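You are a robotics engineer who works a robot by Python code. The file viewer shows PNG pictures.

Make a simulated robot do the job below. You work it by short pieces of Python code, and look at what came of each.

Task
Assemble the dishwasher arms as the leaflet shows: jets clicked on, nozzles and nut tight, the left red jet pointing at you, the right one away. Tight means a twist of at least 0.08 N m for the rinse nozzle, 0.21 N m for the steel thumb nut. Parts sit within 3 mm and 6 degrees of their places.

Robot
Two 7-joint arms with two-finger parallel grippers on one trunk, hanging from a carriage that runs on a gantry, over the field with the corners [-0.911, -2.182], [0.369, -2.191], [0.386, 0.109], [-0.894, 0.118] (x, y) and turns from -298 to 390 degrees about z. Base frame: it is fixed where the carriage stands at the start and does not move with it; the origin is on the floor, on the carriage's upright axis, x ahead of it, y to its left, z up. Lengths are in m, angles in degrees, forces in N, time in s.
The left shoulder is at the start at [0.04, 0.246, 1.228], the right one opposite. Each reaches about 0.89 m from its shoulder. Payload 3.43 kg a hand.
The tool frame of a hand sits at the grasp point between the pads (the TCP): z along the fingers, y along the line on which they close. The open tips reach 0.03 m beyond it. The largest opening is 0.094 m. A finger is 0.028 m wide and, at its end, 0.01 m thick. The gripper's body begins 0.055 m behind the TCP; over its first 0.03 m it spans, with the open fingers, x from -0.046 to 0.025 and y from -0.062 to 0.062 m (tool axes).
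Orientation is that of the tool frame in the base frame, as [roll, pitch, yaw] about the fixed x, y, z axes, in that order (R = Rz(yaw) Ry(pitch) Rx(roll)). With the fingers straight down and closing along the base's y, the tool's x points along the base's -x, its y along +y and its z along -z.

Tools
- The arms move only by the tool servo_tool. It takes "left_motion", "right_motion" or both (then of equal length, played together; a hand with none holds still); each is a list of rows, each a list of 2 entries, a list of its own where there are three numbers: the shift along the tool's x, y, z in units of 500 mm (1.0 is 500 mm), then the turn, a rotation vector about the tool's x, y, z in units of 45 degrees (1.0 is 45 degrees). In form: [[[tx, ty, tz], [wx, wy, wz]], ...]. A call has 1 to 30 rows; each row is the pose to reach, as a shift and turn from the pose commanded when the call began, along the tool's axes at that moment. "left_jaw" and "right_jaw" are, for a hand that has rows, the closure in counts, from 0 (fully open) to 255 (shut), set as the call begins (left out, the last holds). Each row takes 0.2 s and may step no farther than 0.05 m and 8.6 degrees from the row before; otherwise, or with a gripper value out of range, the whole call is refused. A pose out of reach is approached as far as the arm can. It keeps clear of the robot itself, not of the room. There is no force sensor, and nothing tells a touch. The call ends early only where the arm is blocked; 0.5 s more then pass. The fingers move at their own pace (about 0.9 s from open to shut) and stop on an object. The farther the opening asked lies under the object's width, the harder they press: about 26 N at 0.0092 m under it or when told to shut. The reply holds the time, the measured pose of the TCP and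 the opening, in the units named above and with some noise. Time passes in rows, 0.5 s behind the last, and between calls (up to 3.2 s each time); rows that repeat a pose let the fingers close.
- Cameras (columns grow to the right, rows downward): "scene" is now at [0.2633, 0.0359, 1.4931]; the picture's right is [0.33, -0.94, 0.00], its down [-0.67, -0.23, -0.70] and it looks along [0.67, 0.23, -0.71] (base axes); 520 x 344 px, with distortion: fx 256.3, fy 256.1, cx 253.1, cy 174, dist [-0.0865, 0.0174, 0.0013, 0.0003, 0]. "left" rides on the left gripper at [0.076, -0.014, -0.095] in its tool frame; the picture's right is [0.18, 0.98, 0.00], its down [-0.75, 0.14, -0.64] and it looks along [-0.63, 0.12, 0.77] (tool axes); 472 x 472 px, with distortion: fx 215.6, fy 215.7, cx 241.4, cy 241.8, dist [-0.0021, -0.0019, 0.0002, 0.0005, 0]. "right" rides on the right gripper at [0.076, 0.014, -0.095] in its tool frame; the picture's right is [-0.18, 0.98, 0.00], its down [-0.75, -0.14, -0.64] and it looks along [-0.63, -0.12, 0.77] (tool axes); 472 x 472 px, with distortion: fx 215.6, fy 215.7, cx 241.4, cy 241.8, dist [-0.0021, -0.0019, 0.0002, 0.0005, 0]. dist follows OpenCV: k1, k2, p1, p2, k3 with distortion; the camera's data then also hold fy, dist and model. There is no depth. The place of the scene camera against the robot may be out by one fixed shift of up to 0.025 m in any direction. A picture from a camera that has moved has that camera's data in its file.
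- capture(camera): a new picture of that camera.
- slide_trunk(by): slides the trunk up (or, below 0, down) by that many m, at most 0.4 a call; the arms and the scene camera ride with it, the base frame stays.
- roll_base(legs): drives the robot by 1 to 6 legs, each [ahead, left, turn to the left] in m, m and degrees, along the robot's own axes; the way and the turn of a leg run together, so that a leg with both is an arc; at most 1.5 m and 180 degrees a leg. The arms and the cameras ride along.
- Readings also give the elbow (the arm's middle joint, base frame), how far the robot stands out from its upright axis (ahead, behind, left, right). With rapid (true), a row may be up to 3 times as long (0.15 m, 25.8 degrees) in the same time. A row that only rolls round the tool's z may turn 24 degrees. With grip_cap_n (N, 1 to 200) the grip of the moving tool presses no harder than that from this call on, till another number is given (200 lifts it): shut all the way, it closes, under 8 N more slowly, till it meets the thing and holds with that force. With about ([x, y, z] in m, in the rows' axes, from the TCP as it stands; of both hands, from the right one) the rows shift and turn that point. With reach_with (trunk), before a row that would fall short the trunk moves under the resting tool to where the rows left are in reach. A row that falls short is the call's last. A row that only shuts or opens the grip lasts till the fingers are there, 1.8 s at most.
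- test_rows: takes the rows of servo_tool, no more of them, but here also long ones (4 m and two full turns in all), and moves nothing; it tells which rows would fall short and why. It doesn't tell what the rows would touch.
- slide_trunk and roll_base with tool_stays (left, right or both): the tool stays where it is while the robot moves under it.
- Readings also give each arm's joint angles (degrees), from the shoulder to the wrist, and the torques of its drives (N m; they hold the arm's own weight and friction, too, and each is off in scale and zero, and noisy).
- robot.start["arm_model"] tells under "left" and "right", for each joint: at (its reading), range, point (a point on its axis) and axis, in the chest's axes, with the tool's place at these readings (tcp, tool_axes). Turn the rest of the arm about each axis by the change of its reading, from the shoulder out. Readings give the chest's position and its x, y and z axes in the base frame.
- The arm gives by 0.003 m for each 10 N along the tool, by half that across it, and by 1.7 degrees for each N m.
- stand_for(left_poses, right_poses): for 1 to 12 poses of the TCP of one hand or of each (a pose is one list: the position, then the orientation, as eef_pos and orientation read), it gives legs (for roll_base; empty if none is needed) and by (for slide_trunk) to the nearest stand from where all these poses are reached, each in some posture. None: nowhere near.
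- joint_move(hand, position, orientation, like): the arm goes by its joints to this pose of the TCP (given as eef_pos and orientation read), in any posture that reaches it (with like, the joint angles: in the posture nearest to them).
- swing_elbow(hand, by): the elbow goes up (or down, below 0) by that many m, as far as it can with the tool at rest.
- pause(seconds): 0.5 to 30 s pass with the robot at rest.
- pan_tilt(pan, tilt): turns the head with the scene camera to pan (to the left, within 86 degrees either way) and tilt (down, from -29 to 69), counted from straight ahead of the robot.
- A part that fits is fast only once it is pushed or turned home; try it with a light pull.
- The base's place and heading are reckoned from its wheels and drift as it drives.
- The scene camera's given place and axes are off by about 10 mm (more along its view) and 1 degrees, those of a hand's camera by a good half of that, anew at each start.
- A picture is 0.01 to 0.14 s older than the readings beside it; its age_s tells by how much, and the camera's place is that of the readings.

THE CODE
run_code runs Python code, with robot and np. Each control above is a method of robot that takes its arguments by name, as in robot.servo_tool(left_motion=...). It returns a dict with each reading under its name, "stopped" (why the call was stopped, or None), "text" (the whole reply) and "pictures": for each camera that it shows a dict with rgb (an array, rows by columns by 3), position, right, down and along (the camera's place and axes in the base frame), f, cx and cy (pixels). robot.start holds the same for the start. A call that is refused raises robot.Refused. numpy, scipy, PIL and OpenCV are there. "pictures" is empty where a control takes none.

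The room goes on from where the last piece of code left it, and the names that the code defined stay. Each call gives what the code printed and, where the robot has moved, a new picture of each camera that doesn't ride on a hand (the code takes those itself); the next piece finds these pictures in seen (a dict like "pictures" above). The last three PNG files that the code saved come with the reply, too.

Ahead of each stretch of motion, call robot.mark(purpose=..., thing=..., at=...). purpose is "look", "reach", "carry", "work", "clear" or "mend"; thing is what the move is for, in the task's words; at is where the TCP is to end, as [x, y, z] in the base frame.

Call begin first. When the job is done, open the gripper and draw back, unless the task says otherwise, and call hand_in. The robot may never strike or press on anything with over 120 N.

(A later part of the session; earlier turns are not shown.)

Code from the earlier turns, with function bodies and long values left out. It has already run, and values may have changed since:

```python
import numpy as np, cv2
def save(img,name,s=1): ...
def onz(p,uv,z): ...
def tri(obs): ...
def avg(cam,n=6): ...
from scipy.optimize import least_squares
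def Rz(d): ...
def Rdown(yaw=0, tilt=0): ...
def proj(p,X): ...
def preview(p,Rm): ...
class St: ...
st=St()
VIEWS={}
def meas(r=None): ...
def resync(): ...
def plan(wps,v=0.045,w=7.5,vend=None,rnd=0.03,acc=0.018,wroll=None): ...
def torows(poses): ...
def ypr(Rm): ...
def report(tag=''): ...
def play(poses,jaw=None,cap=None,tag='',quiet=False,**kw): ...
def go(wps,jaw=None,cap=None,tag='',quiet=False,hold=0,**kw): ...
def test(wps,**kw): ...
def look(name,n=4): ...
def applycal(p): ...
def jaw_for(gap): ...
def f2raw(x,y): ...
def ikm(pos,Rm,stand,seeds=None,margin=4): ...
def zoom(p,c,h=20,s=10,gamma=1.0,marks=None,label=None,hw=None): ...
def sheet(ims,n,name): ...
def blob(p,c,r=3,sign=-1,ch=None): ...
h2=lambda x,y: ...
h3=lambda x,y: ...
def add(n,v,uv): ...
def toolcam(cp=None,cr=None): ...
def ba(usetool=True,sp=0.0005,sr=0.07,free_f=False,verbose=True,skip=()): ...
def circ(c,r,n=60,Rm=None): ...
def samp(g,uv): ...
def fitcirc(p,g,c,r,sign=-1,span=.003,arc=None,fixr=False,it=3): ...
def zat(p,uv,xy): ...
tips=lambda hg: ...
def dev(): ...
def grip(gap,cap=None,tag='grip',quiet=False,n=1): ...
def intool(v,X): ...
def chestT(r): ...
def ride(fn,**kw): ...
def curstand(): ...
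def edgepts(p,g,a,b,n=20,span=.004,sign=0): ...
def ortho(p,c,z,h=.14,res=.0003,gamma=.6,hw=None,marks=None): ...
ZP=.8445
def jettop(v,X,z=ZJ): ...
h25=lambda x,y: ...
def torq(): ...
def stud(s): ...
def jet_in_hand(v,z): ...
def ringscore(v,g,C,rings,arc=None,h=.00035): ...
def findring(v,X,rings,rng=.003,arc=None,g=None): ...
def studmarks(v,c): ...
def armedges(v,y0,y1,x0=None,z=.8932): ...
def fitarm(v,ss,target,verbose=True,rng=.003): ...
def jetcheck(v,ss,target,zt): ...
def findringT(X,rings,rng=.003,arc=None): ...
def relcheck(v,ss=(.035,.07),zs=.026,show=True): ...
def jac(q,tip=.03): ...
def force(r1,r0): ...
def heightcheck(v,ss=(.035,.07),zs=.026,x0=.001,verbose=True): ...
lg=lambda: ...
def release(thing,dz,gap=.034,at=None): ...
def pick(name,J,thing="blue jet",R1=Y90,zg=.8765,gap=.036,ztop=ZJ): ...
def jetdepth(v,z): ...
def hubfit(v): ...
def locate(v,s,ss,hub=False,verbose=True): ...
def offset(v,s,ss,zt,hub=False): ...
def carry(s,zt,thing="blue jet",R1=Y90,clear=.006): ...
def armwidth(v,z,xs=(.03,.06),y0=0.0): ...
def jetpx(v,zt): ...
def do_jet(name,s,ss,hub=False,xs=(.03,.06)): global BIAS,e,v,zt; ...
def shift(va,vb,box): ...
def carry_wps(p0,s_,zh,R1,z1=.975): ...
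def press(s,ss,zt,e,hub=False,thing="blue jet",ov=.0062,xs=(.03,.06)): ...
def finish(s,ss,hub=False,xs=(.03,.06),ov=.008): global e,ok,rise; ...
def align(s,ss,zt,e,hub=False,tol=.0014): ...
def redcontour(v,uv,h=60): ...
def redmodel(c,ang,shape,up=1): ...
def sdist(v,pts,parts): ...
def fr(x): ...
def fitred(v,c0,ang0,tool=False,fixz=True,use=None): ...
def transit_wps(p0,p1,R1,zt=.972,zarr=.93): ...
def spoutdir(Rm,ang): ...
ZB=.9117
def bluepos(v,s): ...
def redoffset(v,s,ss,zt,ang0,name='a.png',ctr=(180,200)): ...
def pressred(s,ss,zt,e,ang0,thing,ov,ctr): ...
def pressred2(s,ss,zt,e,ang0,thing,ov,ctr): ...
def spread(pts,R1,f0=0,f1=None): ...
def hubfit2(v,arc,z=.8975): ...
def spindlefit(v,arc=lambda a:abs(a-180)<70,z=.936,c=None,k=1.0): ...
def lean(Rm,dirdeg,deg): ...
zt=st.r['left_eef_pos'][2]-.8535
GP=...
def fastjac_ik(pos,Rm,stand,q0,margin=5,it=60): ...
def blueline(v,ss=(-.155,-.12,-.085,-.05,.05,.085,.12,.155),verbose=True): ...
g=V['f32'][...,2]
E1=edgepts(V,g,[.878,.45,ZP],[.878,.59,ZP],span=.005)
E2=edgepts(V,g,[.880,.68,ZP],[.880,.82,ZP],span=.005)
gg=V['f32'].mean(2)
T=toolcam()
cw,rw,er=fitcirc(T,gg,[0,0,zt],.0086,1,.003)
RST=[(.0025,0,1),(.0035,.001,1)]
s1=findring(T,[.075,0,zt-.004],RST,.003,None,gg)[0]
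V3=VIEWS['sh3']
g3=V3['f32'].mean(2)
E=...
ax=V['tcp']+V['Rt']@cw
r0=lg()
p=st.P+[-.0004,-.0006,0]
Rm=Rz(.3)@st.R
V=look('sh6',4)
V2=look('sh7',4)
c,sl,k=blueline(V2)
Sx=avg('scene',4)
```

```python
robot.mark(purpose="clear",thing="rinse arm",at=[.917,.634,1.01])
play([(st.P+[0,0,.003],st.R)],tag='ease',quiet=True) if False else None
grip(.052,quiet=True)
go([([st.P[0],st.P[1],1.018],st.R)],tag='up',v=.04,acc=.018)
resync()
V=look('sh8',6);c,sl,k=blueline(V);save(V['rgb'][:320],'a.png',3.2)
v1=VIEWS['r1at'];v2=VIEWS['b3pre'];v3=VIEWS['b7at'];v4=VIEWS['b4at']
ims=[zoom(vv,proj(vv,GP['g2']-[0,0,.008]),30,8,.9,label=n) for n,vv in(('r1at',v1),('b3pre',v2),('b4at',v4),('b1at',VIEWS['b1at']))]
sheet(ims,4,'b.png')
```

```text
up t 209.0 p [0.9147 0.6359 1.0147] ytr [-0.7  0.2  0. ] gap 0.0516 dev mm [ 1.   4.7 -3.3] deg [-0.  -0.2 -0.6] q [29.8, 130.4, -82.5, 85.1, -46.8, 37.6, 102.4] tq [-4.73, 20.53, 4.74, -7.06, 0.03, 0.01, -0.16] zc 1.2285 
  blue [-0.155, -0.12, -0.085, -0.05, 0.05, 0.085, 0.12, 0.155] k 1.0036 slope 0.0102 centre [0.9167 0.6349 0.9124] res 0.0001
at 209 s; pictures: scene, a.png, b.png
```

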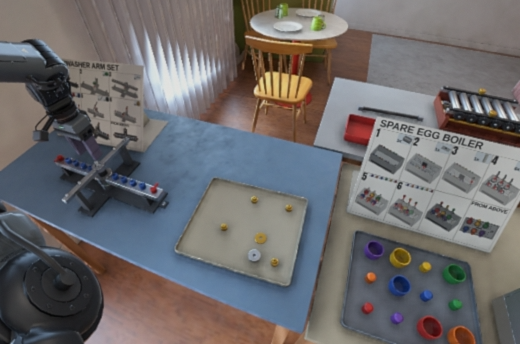

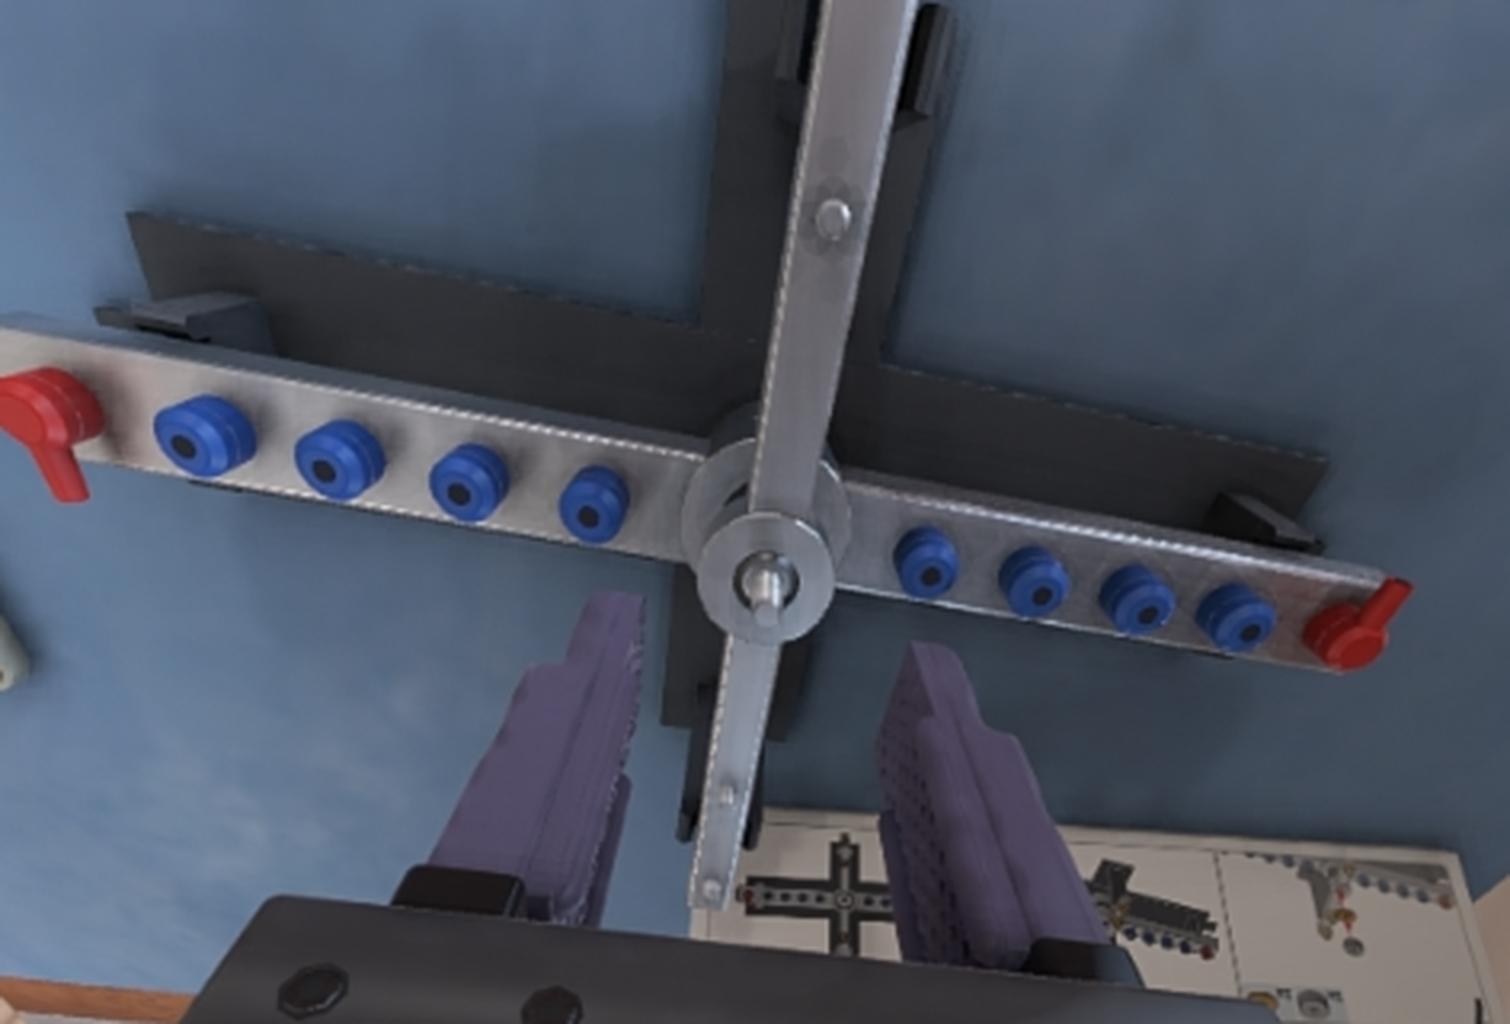

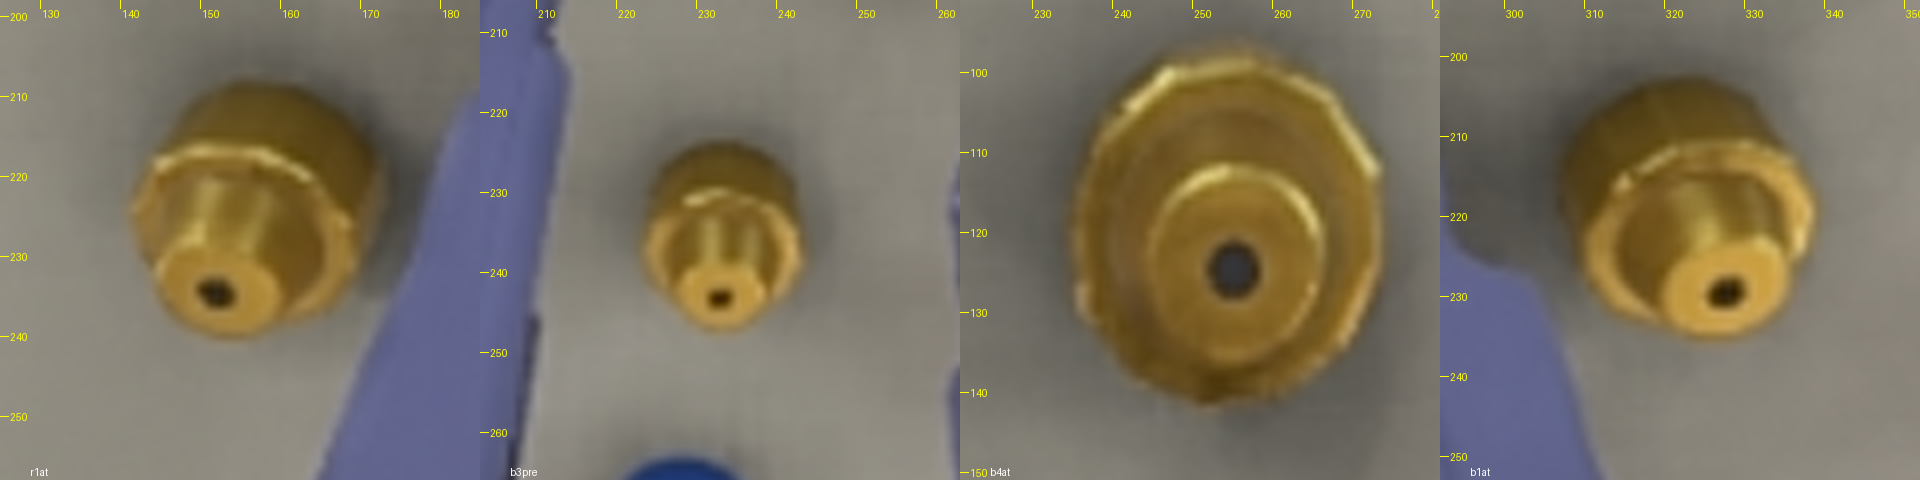

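```python
ob=[(VIEWS[n],blob(VIEWS[n],u,3.5,-1,0)) for n,u in(('r1at',(152,234.6)),('b3pre',(233,243.2)),('b4at',(255.2,124.7)),('b1at',(327.7,229.6)))]
X,er=tri(ob);print('orifice',X.round(4),er)
for n,(vv,uv) in zip(('r1at','b3pre','b4at','b1at'),ob):
    c=onz(vv,uv,X[2]);f=vv['f32'];gy=(f[...,0]-f[...,2])
    o=vv['position'];a0=np.degrees(np.arctan2(o[1]-c[1],o[0]-c[0]));near=lambda a:np.abs((a-a0+180)%360-180)<70;far=lambda a:np.abs((a-a0)%360-180)<50
    print(n,c.round(4),[(z,((lambda r:(np.round((r[0]-c)[:2]*1e3,2).tolist(),round(r[1],4)))(fitcirc(vv,gy,[c[0],c[1],z],.009,-1,.002,arc=near)))) for z in(.840,.842,.844)])
c=onz(ob[0][0],ob[0][1],X[2]);vv=ob[0][0]
ims=[zoom(vv,proj(vv,c-[0,0,.008]),24,12,.9,[proj(vv,circ(c-[0,0,dz],r_,36)) for dz,r_ in((0,.0048),(.0075,.009),(.0195,.009))])]
g=V['f32'].mean(2)
for z in(.934,.936,.938): print('rinse hub',fitcirc(V,g,[.9167,.6349,z],.018,-1,.002,arc=lambda a:(abs(a-90)<55)|(abs(a-270)<55)))
print([onz(V,h3(*u),.940).round(4) for u in[(834,218),(727,803),(712,895)]])
# prong tops by triangulation
L3=VIEWS['long3'];B=VIEWS['stand1'];SE=VIEWS['seated']
print('prong',tri([(L3,h3(341,436)),(SE,h25(221,152))]),tri([(L3,h3(361,540)),(SE,h25(244,263))]),tri([(L3,h3(1165,590)),(SE,h25(1001,317))]))
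S1_=VIEWS['sh1'];ims.append(zoom(S1_,h3(759,770),24,12,.8,[proj(S1_,circ([1.2476,.3812,z],.003,16)) for z in(.8505,.8575)]))
ims.append(zoom(V,h3(727,797),24,12,.8))
sheet(ims,3,'a.png')
```

```text
orifice [0.9018 0.2149 0.8613] [0.0004, 0.0013, 0.0005, 0.0009]
r1at [0.9021 0.2154 0.8613] [(0.84, ([-2.05, -2.54], np.float64(0.0091))), (0.842, ([-0.98, -1.27], np.float64(0.0089))), (0.844, ([0.03, -0.05], np.float64(0.0088)))]
b3pre [0.9014 0.2133 0.8613] [(0.84, ([0.42, -2.31], np.float64(0.0086))), (0.842, ([0.25, -1.02], np.float64(0.0086))), (0.844, ([0.02, 0.62], np.float64(0.0084)))]
b4at [0.9022 0.2149 0.8613] [(0.84, ([1.12, -2.13], np.float64(0.0102))), (0.842, ([0.94, -1.79], np.float64(0.01))), (0.844, ([0.75, -1.45], np.float64(0.0098)))]
b1at [0.9013 0.216  0.8613] [(0.84, ([1.86, -1.97], np.float64(0.0088))), (0.842, ([0.78, -0.87], np.float64(0.0087))), (0.844, ([-0.32, 0.27], np.float64(0.0085)))]
rinse hub (array([0.91742737, 0.63536816, 0.934     ]), np.float64(0.018263038584279835), 0.3241357972776547)
rinse hub (array([0.916517  , 0.63523034, 0.936     ]), np.float64(0.01805211891540051), 0.3233577710276317)
rinse hub (array([0.91561678, 0.63509313, 0.938     ]), np.float64(0.01784020483043392), 0.3220816703596207)
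[array([0.8408, 0.6359, 0.94  ]), array([0.9921, 0.6349, 0.94  ]), array([1.0389, 0.6352, 0.94  ])]
prong (array([0.80732111, 0.64638804, 0.92528159]), [0.0001, 0.0001]) (array([0.81056116, 0.62349947, 0.93160889]), [0.0001, 0.0001]) (array([1.02199272, 0.6467085 , 0.92919495]), [0.0001, 0.0001])
at 209 s; pictures: a.png
```

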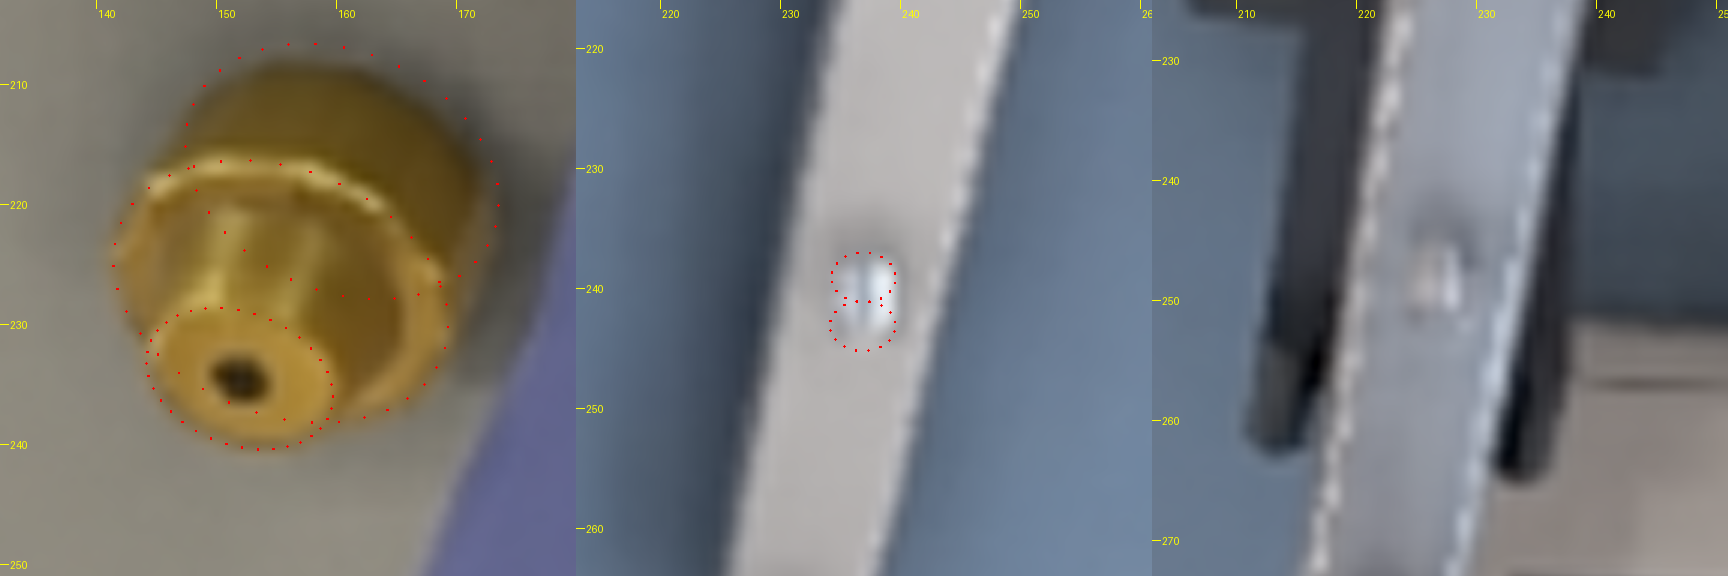

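```python
ZN=.8597
GP['g2']=np.array([.9019,.2152,ZN])
def noz_top(v,z,x0=0.0):
    T2=toolcam()|{'f32':v['f32']};uv=blob(T2,blob(T2,proj(T2,[x0,0,z]),6,-1,0),3.2,-1,0);c=onz(T2,uv,z)
    return c
def noz_marks(c): T2=toolcam();return [proj(T2,circ(c+[0,0,dz],r_,30)) for dz,r_ in((0,.0048),(.0075,.009),(.0175,.009))]
def leave_stand(p1,zarr=.925):
    p0=st.P;return [[p0[0],p0[1],max(p0[2],1.008)]]*(p0[2]<1.0)+[[(p0[0]*.7+p1[0]*.3),.54,1.008],[(p0[0]*.3+p1[0]*.7),.38,.972],[p1[0],p1[1]+.004,zarr]]
def pick_noz(name,yaw,thing="rinse nozzle",zg=.8765,gap=.034):
    J=GP[name]+NB;Rg=Rdown(yaw);pts=leave_stand(J);n=len(pts)
    w=spread(pts+[[J[0],J[1],zg+.02],[J[0],J[1],zg]],Rg,1 if st.P[2]<1.0 else 0,n)
    res=robot.test_rows(left_motion=torows(plan(w,rnd=.024,acc=.016,vend=.004,w=8.2)[-30:]))['text'];print(res);assert 'every row' in res
    robot.mark(purpose="reach",thing=thing,at=[J[0],J[1],zg])
    go(w,jaw=jaw_for(gap),tag='to '+name,rnd=.024,acc=.016,vend=.004,w=8.2)
    return look(name+'at',5)
NB=np.array([0,0,0.])
v=pick_noz('g2',-18)
zt=v['tcp'][2]-ZN;c=noz_top(v,zt);print(zt,c)
sheet([zoom(v,(240,210),40,10,.9,noz_marks(c))],1,'a.png')
```

```text
Traceback (most recent call last):
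  File "code96", line 18, in <module>
    v=pick_noz('g2',-18)
  File "code96", line 11, in pick_noz
    J=GP[name]+NB;Rg=Rdown(yaw);pts=leave_stand(J);n=len(pts)
                                    ~~~~~~~~~~~^^^
  File "code96", line 9, in leave_stand
    p0=st.P;return [[p0[0],p0[1],max(p0[2],1.008)]]*(p0[2]<1.0)+[[(p0[0]*.7+p1[0]*.3),.54,1.008],[(p0[0]*.3+p1[0]*.7),.38,.972],[p1[0],p1[1]+.004,zarr]]
                   ~~~~~~~~~~~~~~~~~~~~~~~~~~~~~~~~^^~~~~~~~~~~
TypeError: can't multiply sequence by non-int of type 'numpy.bool'
at 209 s; pictures: none, as the robot has not moved
```

```python
def leave_stand(p1,zarr=.925):
    p0=st.P;return ([[p0[0],p0[1],1.008]] if p0[2]<1.0 else [])+[[(p0[0]*.7+p1[0]*.3),.54,1.008],[(p0[0]*.3+p1[0]*.7),.38,.972],[p1[0],p1[1]+.004,zarr]]
v=pick_noz('g2',-18)
zt=v['tcp'][2]-ZN;c=noz_top(v,zt);print(zt,c)
sheet([zoom(v,(240,210),40,10,.9,noz_marks(c))],1,'a.png')
```

```text
every row is in reach
to g2 t 212.1 p [0.9054 0.2133 0.8774] ytr [-17.9  -0.4   0.1] gap 0.0338 dev mm [ 3.5 -1.9  0.9] deg [0.2 0.3 0.1] q [16.7, 91.1, -34.6, 120.9, -74.2, -8.0, 141.6] tq [5.38, 17.16, 7.1, -0.01, 0.16, -0.03, -0.08] zc 1.229 
0.017699999999999938 [0.00253019 0.00174145 0.0177    ]
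at 212 s; pictures: scene, a.png
```

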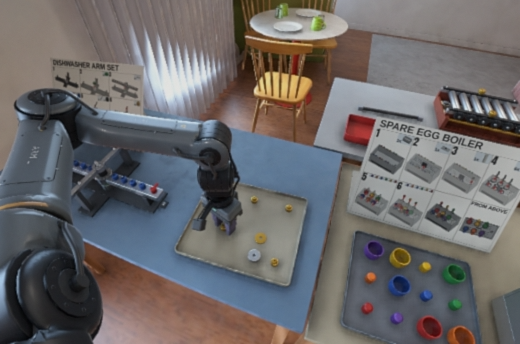

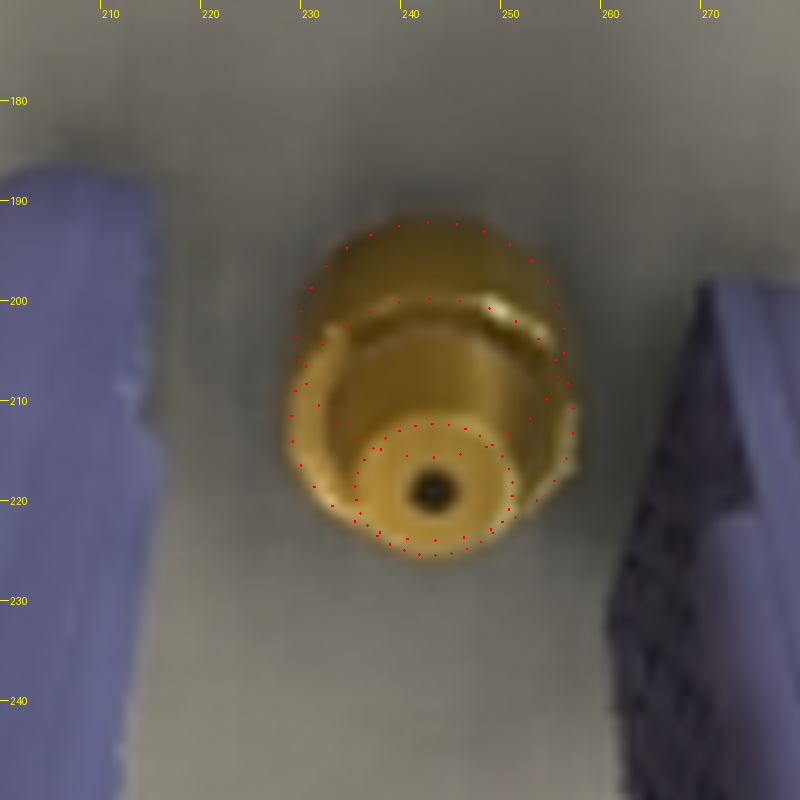

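```python
ZO=.8605
def centre_and_grip(v,zg=.8752,tol=.0007):
    for it in range(2):
        zt=v['tcp'][2]-ZO;c=noz_top(v,zt);print('  nozzle in tool',c.round(4))
        if abs(c[0])<tol+it*.0003 and abs(c[1])<.003 and abs(v['tcp'][2]-zg)<.0016:break
        go([(st.P+v['Rt']@[c[0]*.85,c[1]*.85,0]+[0,0,(zg-v['tcp'][2])*.9],st.R)],tag='centre',v=.005,acc=.006,vend=.003)
        v=look('nozc',4)
    grip(0.0);assert .0155<st.r['left_finger_gap']<.019
    zt=st.r['left_eef_pos'][2]-ZO;v=look('nozgrip',4);c=noz_top(v,zt);print('  held',c.round(4));return zt,c,v
zt,c,v=centre_and_grip(v)
RC=np.array([.9165,.6352]);RD=np.array([1.0,-.004]);ZS=.9405
def rstud(s): return np.r_[RC+RD*s,ZS]
NH=.0192   # orifice to bottom
def carry_noz(s,zt,c,yaw,clear=.024,thing="rinse nozzle"):
    Rp=Rdown(yaw);s_=rstud(s)-Rp@[c[0],c[1],0]+CB;zh=ZS+clear+NH+zt;p0=st.P
    w=spread([[p0[0],p0[1],.925],[p0[0]*.6+s_[0]*.4,.38,.98],[s_[0],s_[1]-.06,zh+.012],[s_[0],s_[1]-.003,zh+.008],[s_[0],s_[1],zh]],Rp,1,4)
    res=robot.test_rows(left_motion=torows((plan(w,rnd=.02,acc=.016,vend=.003,w=8.2)+[(s_*[1,1,0]+[0,0,zh-d],Rp) for d in(.02,.035)])[-30:]))['text'];print(res);assert 'every row' in res
    robot.mark(purpose="carry",thing=thing,at=[s_[0],s_[1],ZS+NH+zt])
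    go(w,tag='hover',rnd=.02,acc=.016,vend=.003,w=8.2)
    return look(f'nh{s}',6)
CB=np.array([-.001,0,0])
V=carry_noz(-.0755,zt,c,55)
print(st.r['text'].split('\n')[13:15])
sheet([zoom(V,(270,190),110,4,.8,[proj(V,circ(rstud(s),.0021,12)) for s in(-.0755,-.1228,.0755)],hw=190)],1,'a.png')
```

```text
nozzle in tool [0.0031 0.0016 0.0169]
centre t 212.5 p [0.9043 0.2156 0.8747] ytr [-17.9  -0.4   0.1] gap 0.0338 dev mm [ 4.4 -1.7  0.2] deg [0.2 0.3 0.1] q [16.2, 92.0, -35.1, 121.4, -73.1, -7.9, 141.6] tq [5.33, 17.26, 7.38, 0.06, 0.14, -0.06, -0.09] zc 1.2289 
  nozzle in tool [ 0.0018 -0.0012  0.0142]
centre t 213.1 p [0.9009 0.2158 0.8757] ytr [-17.9  -0.4   0.1] gap 0.0338 dev mm [ 2.8 -1.   0.7] deg [0.2 0.3 0.1] q [16.2, 92.0, -35.1, 121.7, -73.0, -7.9, 141.8] tq [5.87, 16.45, 7.53, 0.23, -0.01, -0.11, -0.05] zc 1.229 
grip t 214.0 p [0.9009 0.2158 0.8757] ytr [-17.9  -0.4   0.1] gap 0.0168 dev mm [ 2.8 -1.   0.7] deg [0.2 0.3 0.1] q [16.2, 92.0, -35.1, 121.7, -73.0, -8.0, 141.8] tq [5.35, 16.71, 7.32, -0.5, 0.06, -0.07, -0.09] zc 1.2289 
  held [-0.0007 -0.      0.0152]
every row is in reach
hover t 217.2 p [0.8383 0.6311 0.9988] ytr [55.3  0.2  0.1] gap 0.0168 dev mm [-1.3 -3.8 -0.1] deg [ 0.2 -0.   0.3] q [41.4, 138.7, -91.0, 97.4, -48.5, 29.4, 155.2] tq [-7.72, 17.38, 5.9, -5.72, 0.11, -0.06, -0.09] zc 1.229 
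["left joints allow a turn about the tool's z of: [360.0, -20.0]", 'trunk travel left (down, up): [-0.462, 0.319]']
at 217 s; pictures: scene, a.png
```

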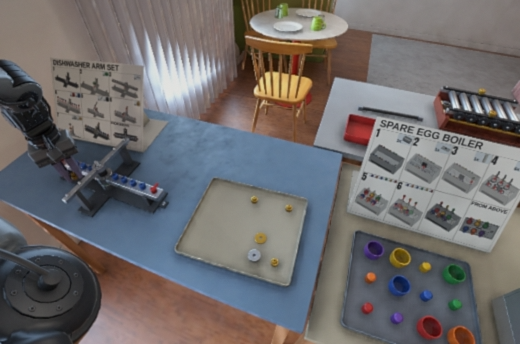

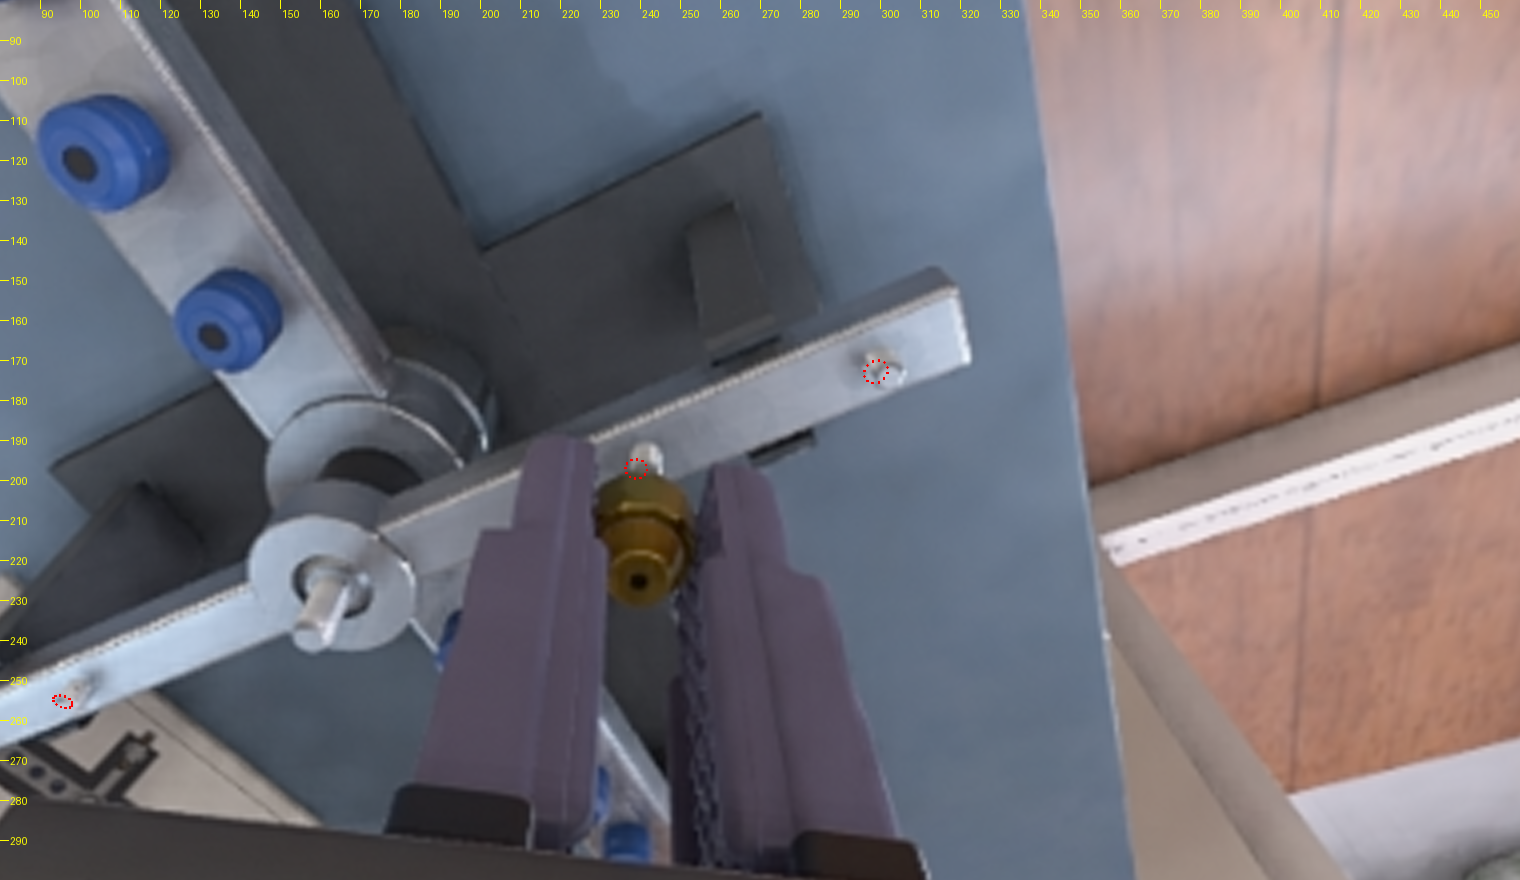

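```python
sheet([zoom(V,(285,175),32,14,.9,hw=52),zoom(V,(190,215),32,14,.9,hw=52)],1,'a.png')
```

```text
at 217 s; pictures: a.png
```

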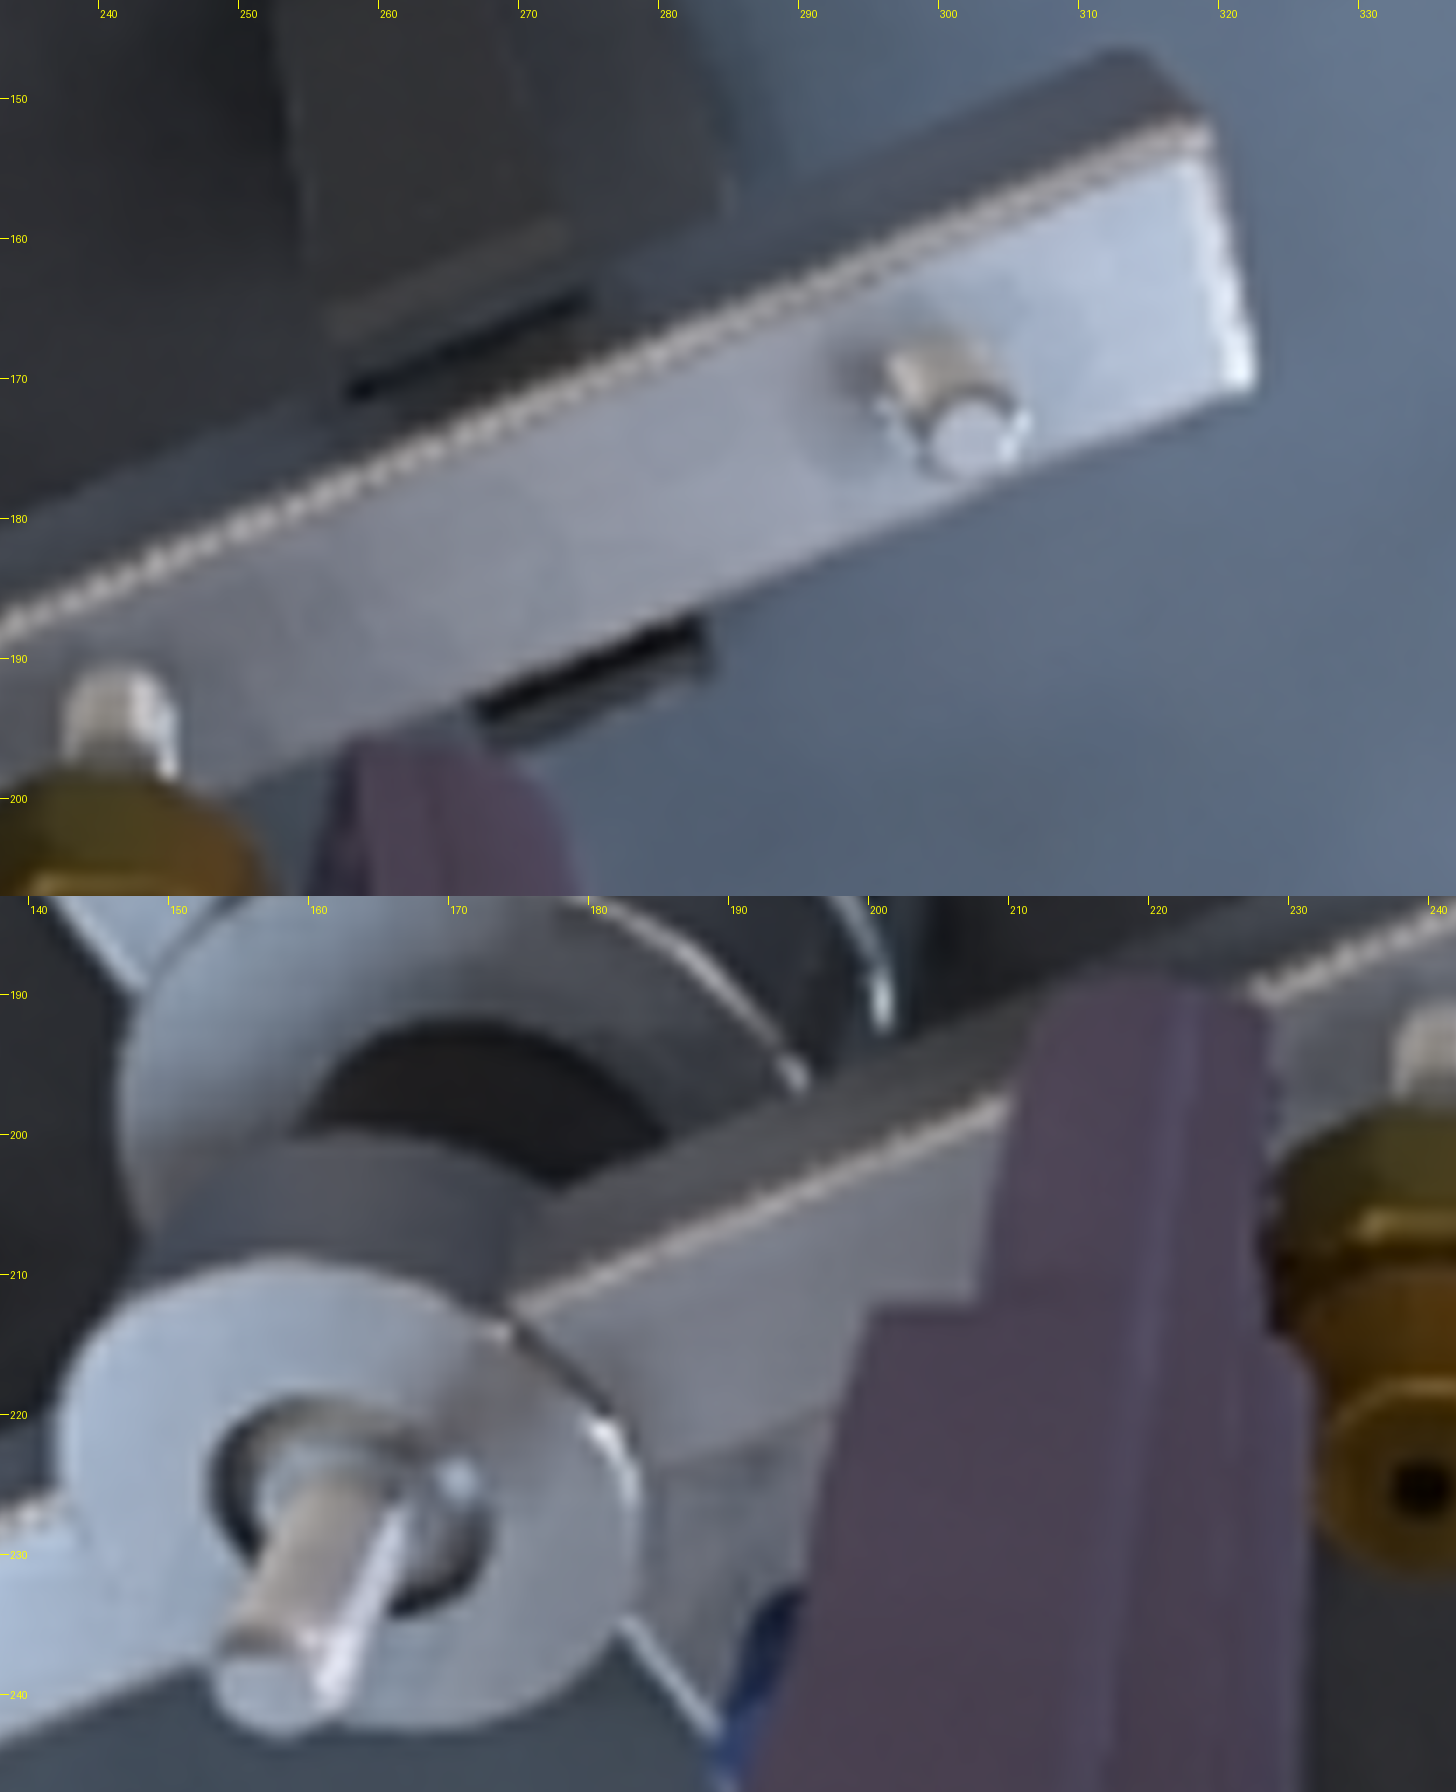

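```python
def selfmask(v):
    f=v['f32'];R_,G_,B_=f[...,0],f[...,1],f[...,2];s=f.sum(2)/3+10
    T2=toolcam();m=np.zeros(f.shape[:2],np.uint8);hg=v['gap']/2
    for sg in(-1,1):
        for y0,y1,z0,z1,xw in((hg,hg+.011,.0,.031,.0148),(hg,hg+.021,-.06,.004,.0165)):
            P_=np.array([[x,sg*y,z] for x in(-xw,xw) for y in(y0,y1) for z in(z0,z1)]);cv2.fillConvexPoly(m,cv2.convexHull(proj(T2,P_).round().astype(np.int32)),1)
    cv2.fillConvexPoly(m,np.array([[0,272],[471,312],[471,471],[0,471]]),1)
    m|=((R_-B_)/s>.45).astype(np.uint8)
    return cv2.dilate(m,np.ones((5,5),np.uint8))>0
MP=dict(zt=-.002,w=.0077,L=.138)
def rmodel(mp):
    P_=[];N=[];K=[]
    for a in np.radians(np.arange(0,360,6)):
        P_.append([.018*np.cos(a),.018*np.sin(a),0]);N.append([np.cos(a),np.sin(a),0]);K.append(0 if abs(np.sin(a))>.5 else -1)
    for u in np.r_[np.arange(-.134,-.024,.003),np.arange(.026,.135,.003)]:
        if min(abs(abs(u)-.0755),abs(abs(u)-.123))<.008:continue
        for sg in(-1,1):P_.append([u,sg*mp['w'],mp['zt']]);N.append([0,sg,0]);K.append(1)
    for sg in(-1,1):
        for y in np.linspace(-.0055,.0055,12):P_.append([sg*mp['L'],y,mp['zt']]);N.append([sg,0,0]);K.append(2)
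    K=np.array(K);return np.array(P_)[K>=0],np.array(N,float)[K>=0],K[K>=0]
def rworld(P_,x): return P_@Rz(x[3]).T+x[:3]
def rsearch(v,x,mp,rng,mask):
    P_,N,K=rmodel(mp);W=rworld(P_,x);vis=((W-v['position'])@v['along'])>.03
    uv=proj(v,W);Nw=N@Rz(x[3]).T;Tw=np.cross([0,0,1],Nw);tp=proj(v,W+Tw*.001)-uv;n=np.c_[tp[:,1],-tp[:,0]];n/=np.linalg.norm(n,axis=1)[:,None]
    n*=np.sign(((proj(v,W+Nw*.001)-uv)*n).sum(1))[:,None]
    ok=vis&(uv.min(1)>6)&(uv.max(1)<465);ui=np.clip(uv,0,471).round().astype(int);ok&=~mask[ui[:,1],ui[:,0]]
    t=np.arange(-rng,rng+.01,.25);pr=samp(v['f32'].mean(2),np.clip(uv[:,None,:]+t[None,:,None]*n[:,None,:],-5,480));d=-np.gradient(pr,.25,axis=1)
    j=d.argmax(1);mx=d.max(1);win=np.abs(t[None]-t[j][:,None])<1.3;wt=np.clip(d-.5*mx[:,None],0,None)*win
    te=(wt*t).sum(1)/np.maximum(wt.sum(1),1e-9);ok&=(mx>4)&(j>0)&(j<len(t)-1)
    return np.where(ok)[0],(uv+te[:,None]*n)[ok],n[ok]
def rfit(v,x0,mp=None,sz=.002,verbose=True,rngs=(6,3,2,2)):
    mp=mp or MP;x=np.array(x0,float);x00=x.copy();mask=selfmask(v);P_,N,K=rmodel(mp)
    for rng in rngs:
        i,E,n=rsearch(v,x,mp,rng,mask)
        f=lambda y:np.r_[((proj(v,rworld(P_[i],y))-E)*n).sum(1)/.3,(y[2]-x00[2])/sz*3,(y[3]-x00[3])/1*3,(y[:2]-x00[:2])/.005*3]
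        s=least_squares(f,x,x_scale=[1e-3,1e-3,1e-3,.3],loss='cauchy',f_scale=1.5 if rng<4 else 5);x=s.x
    if verbose:print('  rinse arm',x.round(4),'n',[int((K[i]==k).sum()) for k in range(3)],'med res px',round(float(np.median(np.abs(s.fun[:len(i)]))*.3),2))
    return x,(i,E,n)
sets=[('sh1',[1.245,.4562,.853,92.2]),('sh2',[1.2466,.4558,.853,92.2]),('sh8',[.9165,.6352,.936,-.3]),('nh-0.0755',[.9145,.635,.936,-.3])]
Xs=[rfit(VIEWS[n],x)[0] for n,x in sets]
for it in range(3):
    obs=[rsearch(VIEWS[n],x,MP,4 if it==0 else 2.5,selfmask(VIEWS[n])) for (n,_),x in zip(sets,Xs)]
    def f(y):
        P_,_,_=rmodel(dict(zt=y[0],w=y[1],L=y[2]));res=[]
        for k,((n,x0),(i,E,nn)) in enumerate(zip(sets,obs)):
            x=y[3+4*k:7+4*k];res+=[((proj(VIEWS[n],rworld(P_[i],x))-E)*nn).sum(1)/.3,[(x[2]-x0[2])/.0005]]
        return np.concatenate(res)
    s=least_squares(f,np.r_[MP['zt'],MP['w'],MP['L'],np.ravel(Xs)],x_scale=np.r_[[1e-3]*3,[1e-3,1e-3,1e-3,.3]*len(sets)],loss='cauchy',f_scale=1.5)
    MP=dict(zt=s.x[0],w=s.x[1],L=s.x[2]);Xs=list(s.x[3:].reshape(-1,4))
print(MP,np.round(Xs,4))
def rmarks(v,x,SM):
    P_,_,_=rmodel(MP);W=rworld(P_,x);W=W[((W-v['position'])@v['along'])>.03];m=[proj(v,W)]
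    for s_ in(-SM[1],-SM[0],SM[0],SM[1]):
        c=rworld(np.array([[s_,0,SM[2]]]),x)[0]
        if (c-v['position'])@v['along']>.03: m+=[(proj(v,circ(c,.0021,14)),'yellow'),(proj(v,circ([c[0],c[1],x[2]+MP['zt']],.003,14)),'cyan')]
    return m
SM=[.0755,.123,.005]
for n,x,uvs in(('sh2',Xs[1],[(274,65.6)]),('sh1',Xs[0],[h3(882,230)]),('sh8',Xs[2],[h3(835,218)]),('nh-0.0755',Xs[3],[(302.2,174.2)])):
    for z in(.004,.005,.006):
        print(n,z,[((onz(VIEWS[n],u,x[2]+z)-x[:3])@Rz(x[3])).round(4) for u in uvs],end=' ')
    print()
sheet([zoom(V,(285,175),32,12,.9,rmarks(V,Xs[3],SM),hw=60),zoom(V,(140,235),32,12,.9,rmarks(V,Xs[3],SM),hw=60)],1,'a.png')
```

```text
rinse arm [ 1.2451  0.4559  0.8513 92.2878] n [40, 95, 12] med res px 0.15
  rinse arm [ 1.2466  0.4559  0.8525 92.124 ] n [40, 61, 0] med res px 0.29
  rinse arm [ 0.916   0.6352  0.9371 -0.3848] n [39, 89, 6] med res px 0.19
  rinse arm [ 0.9145  0.6358  0.9366 -0.2079] n [27, 73, 23] med res px 0.14
{'zt': np.float64(-0.0025646231944144145), 'w': np.float64(0.007615940487185378), 'L': np.float64(0.1390766477565345)} [[ 1.2452  0.4559  0.8512 92.2846]
 [ 1.2466  0.4562  0.853  92.054 ]
 [ 0.9154  0.6352  0.9384 -0.3954]
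 [ 0.9153  0.6363  0.9359 -0.2126]]
sh2 0.004 [array([0.0757, 0.0002, 0.004 ])] sh2 0.005 [array([0.0757, 0.0003, 0.005 ])] sh2 0.006 [array([0.0757, 0.0005, 0.006 ])] 
sh1 0.004 [array([ 0.0755, -0.    ,  0.004 ])] sh1 0.005 [array([0.0755, 0.0001, 0.005 ])] sh1 0.006 [array([0.0755, 0.0003, 0.006 ])] 
sh8 0.004 [array([-0.0746,  0.0002,  0.004 ])] sh8 0.005 [array([-0.0747,  0.0002,  0.005 ])] sh8 0.006 [array([-0.0747,  0.0001,  0.006 ])] 
nh-0.0755 0.004 [array([-0.1236,  0.0011,  0.004 ])] nh-0.0755 0.005 [array([-0.1235,  0.0006,  0.005 ])] nh-0.0755 0.006 [array([-0.1234,  0.0001,  0.006 ])]
at 217 s; pictures: a.png
```

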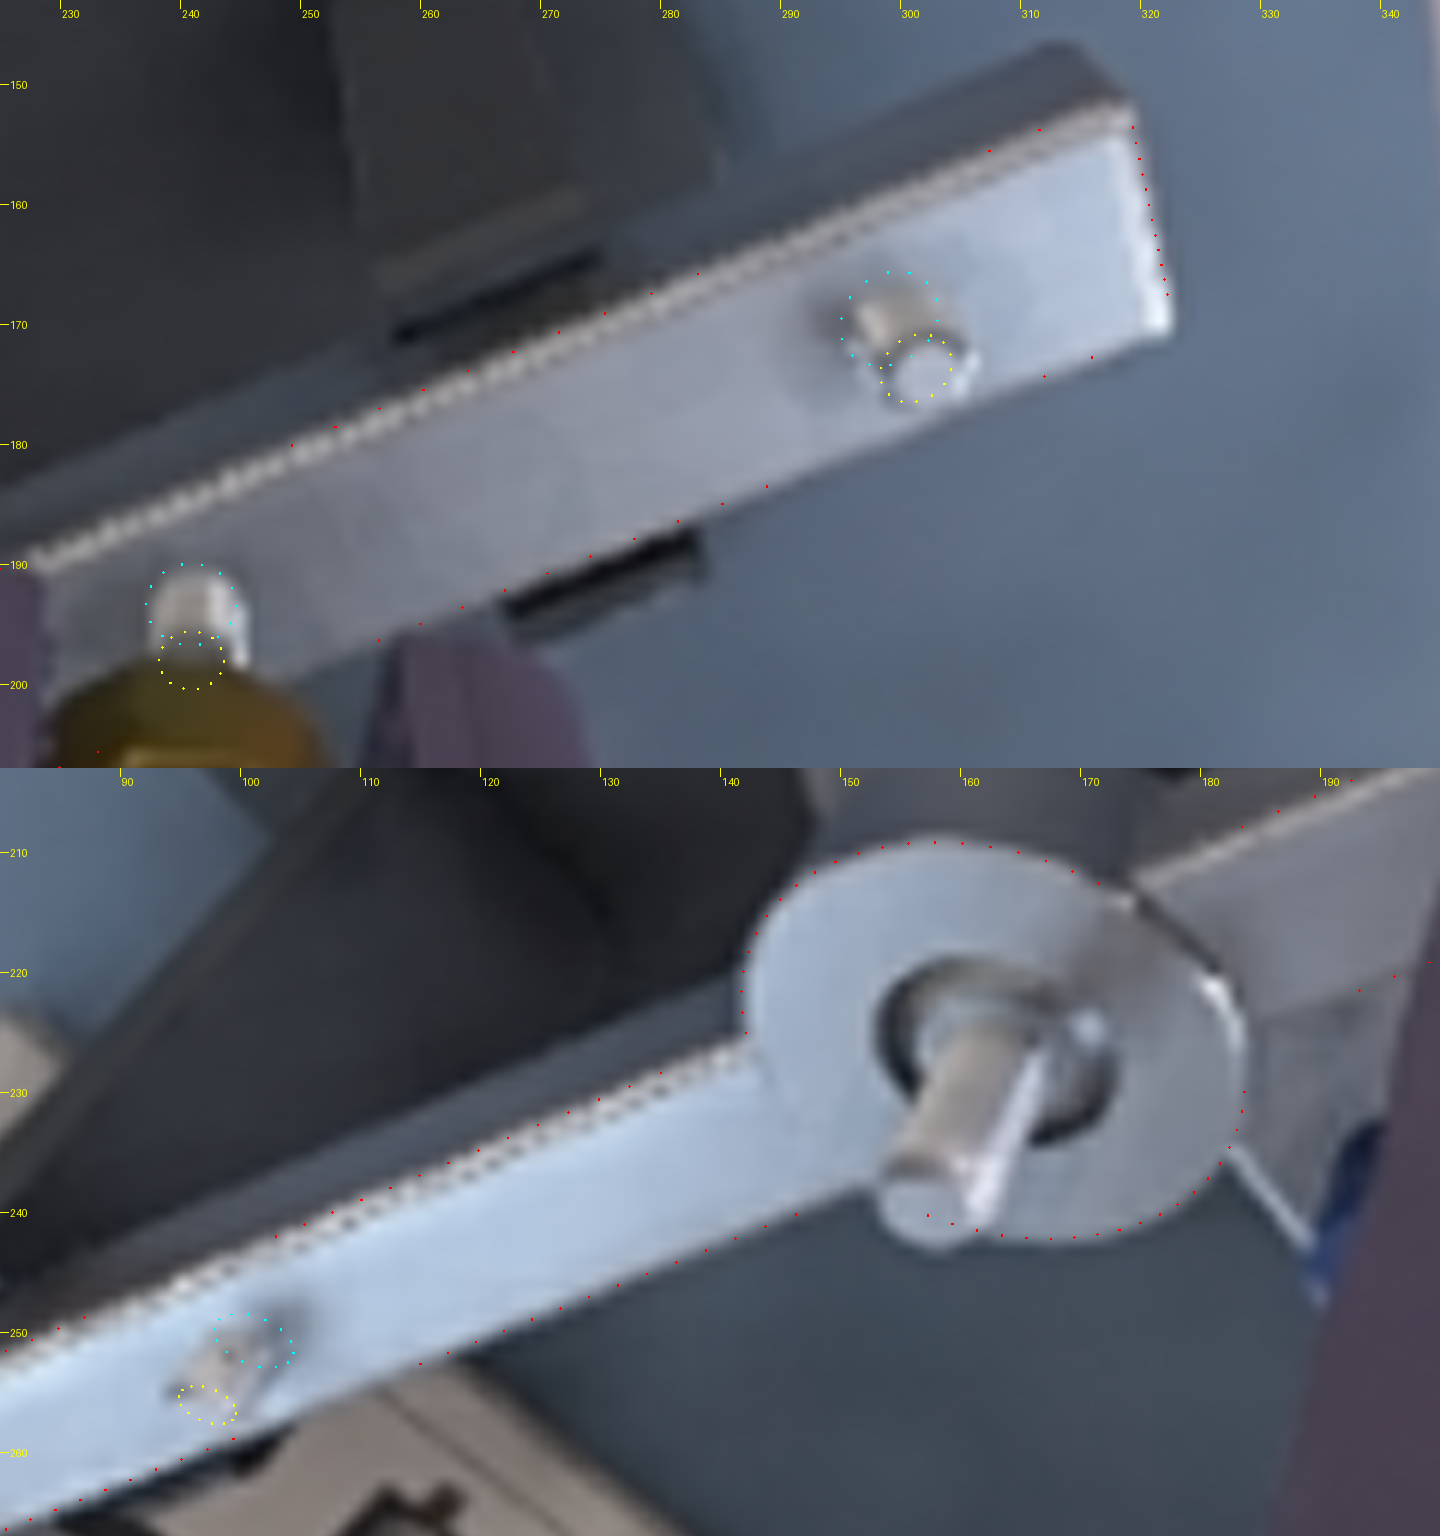

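```python
SM=[.0755,.1235,.006];RX=Xs[3].copy()
def noz_offset(v,s,zt,show=True,update=True):
    global RX
    x,_=rfit(v,RX);tg=rworld(np.array([[s,0,SM[2]]]),x)[0];c=noz_top(v,zt);nb=v['tcp']+v['Rt']@[c[0],c[1],zt+NH];e=tg-nb
    if update:RX=x
    print('  stud',tg.round(4),'in hand',c.round(4),'err',(e*1e3).round(2))
    return e,zoom(v,(240,200),80,4,.8,rmarks(v,x,SM),hw=170)
s=-.0755
e,im=noz_offset(V,s,zt)
go([(st.P+[e[0]*.95,e[1]*.95,-.008],st.R),(st.P+[e[0]*.95,e[1]*.95,e[2]+.0035],st.R)],tag='low',v=.012,acc=.008,vend=.003,rnd=.004)
v=look('n1low',5);e,im=noz_offset(v,s,zt);sheet([im],1,'a.png')
```

```text
rinse arm [ 0.9153  0.6363  0.9359 -0.208 ] n [26, 73, 23] med res px 0.13
  stud [0.8398 0.6365 0.9419] in hand [-0.0007 -0.0001  0.0152] err [  1.07   4.78 -22.49]
low t 218.1 p [0.8432 0.6376 0.9798] ytr [55.3  0.2  0.1] gap 0.0168 dev mm [ 2.6 -1.9 -0.1] deg [ 0.2 -0.   0.3] q [42.5, 136.3, -93.3, 95.5, -47.3, 28.4, 154.8] tq [-7.0, 17.39, 5.58, -5.48, 0.11, -0.17, -0.09] zc 1.229 
  rinse arm [ 0.9171  0.6368  0.9344 -0.1226] n [29, 71, 12] med res px 0.15
  stud [0.8416 0.6369 0.9404] in hand [-0.0007 -0.0001  0.0152] err [-2.07 -1.36 -5.02]
at 218 s; pictures: scene, a.png
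```

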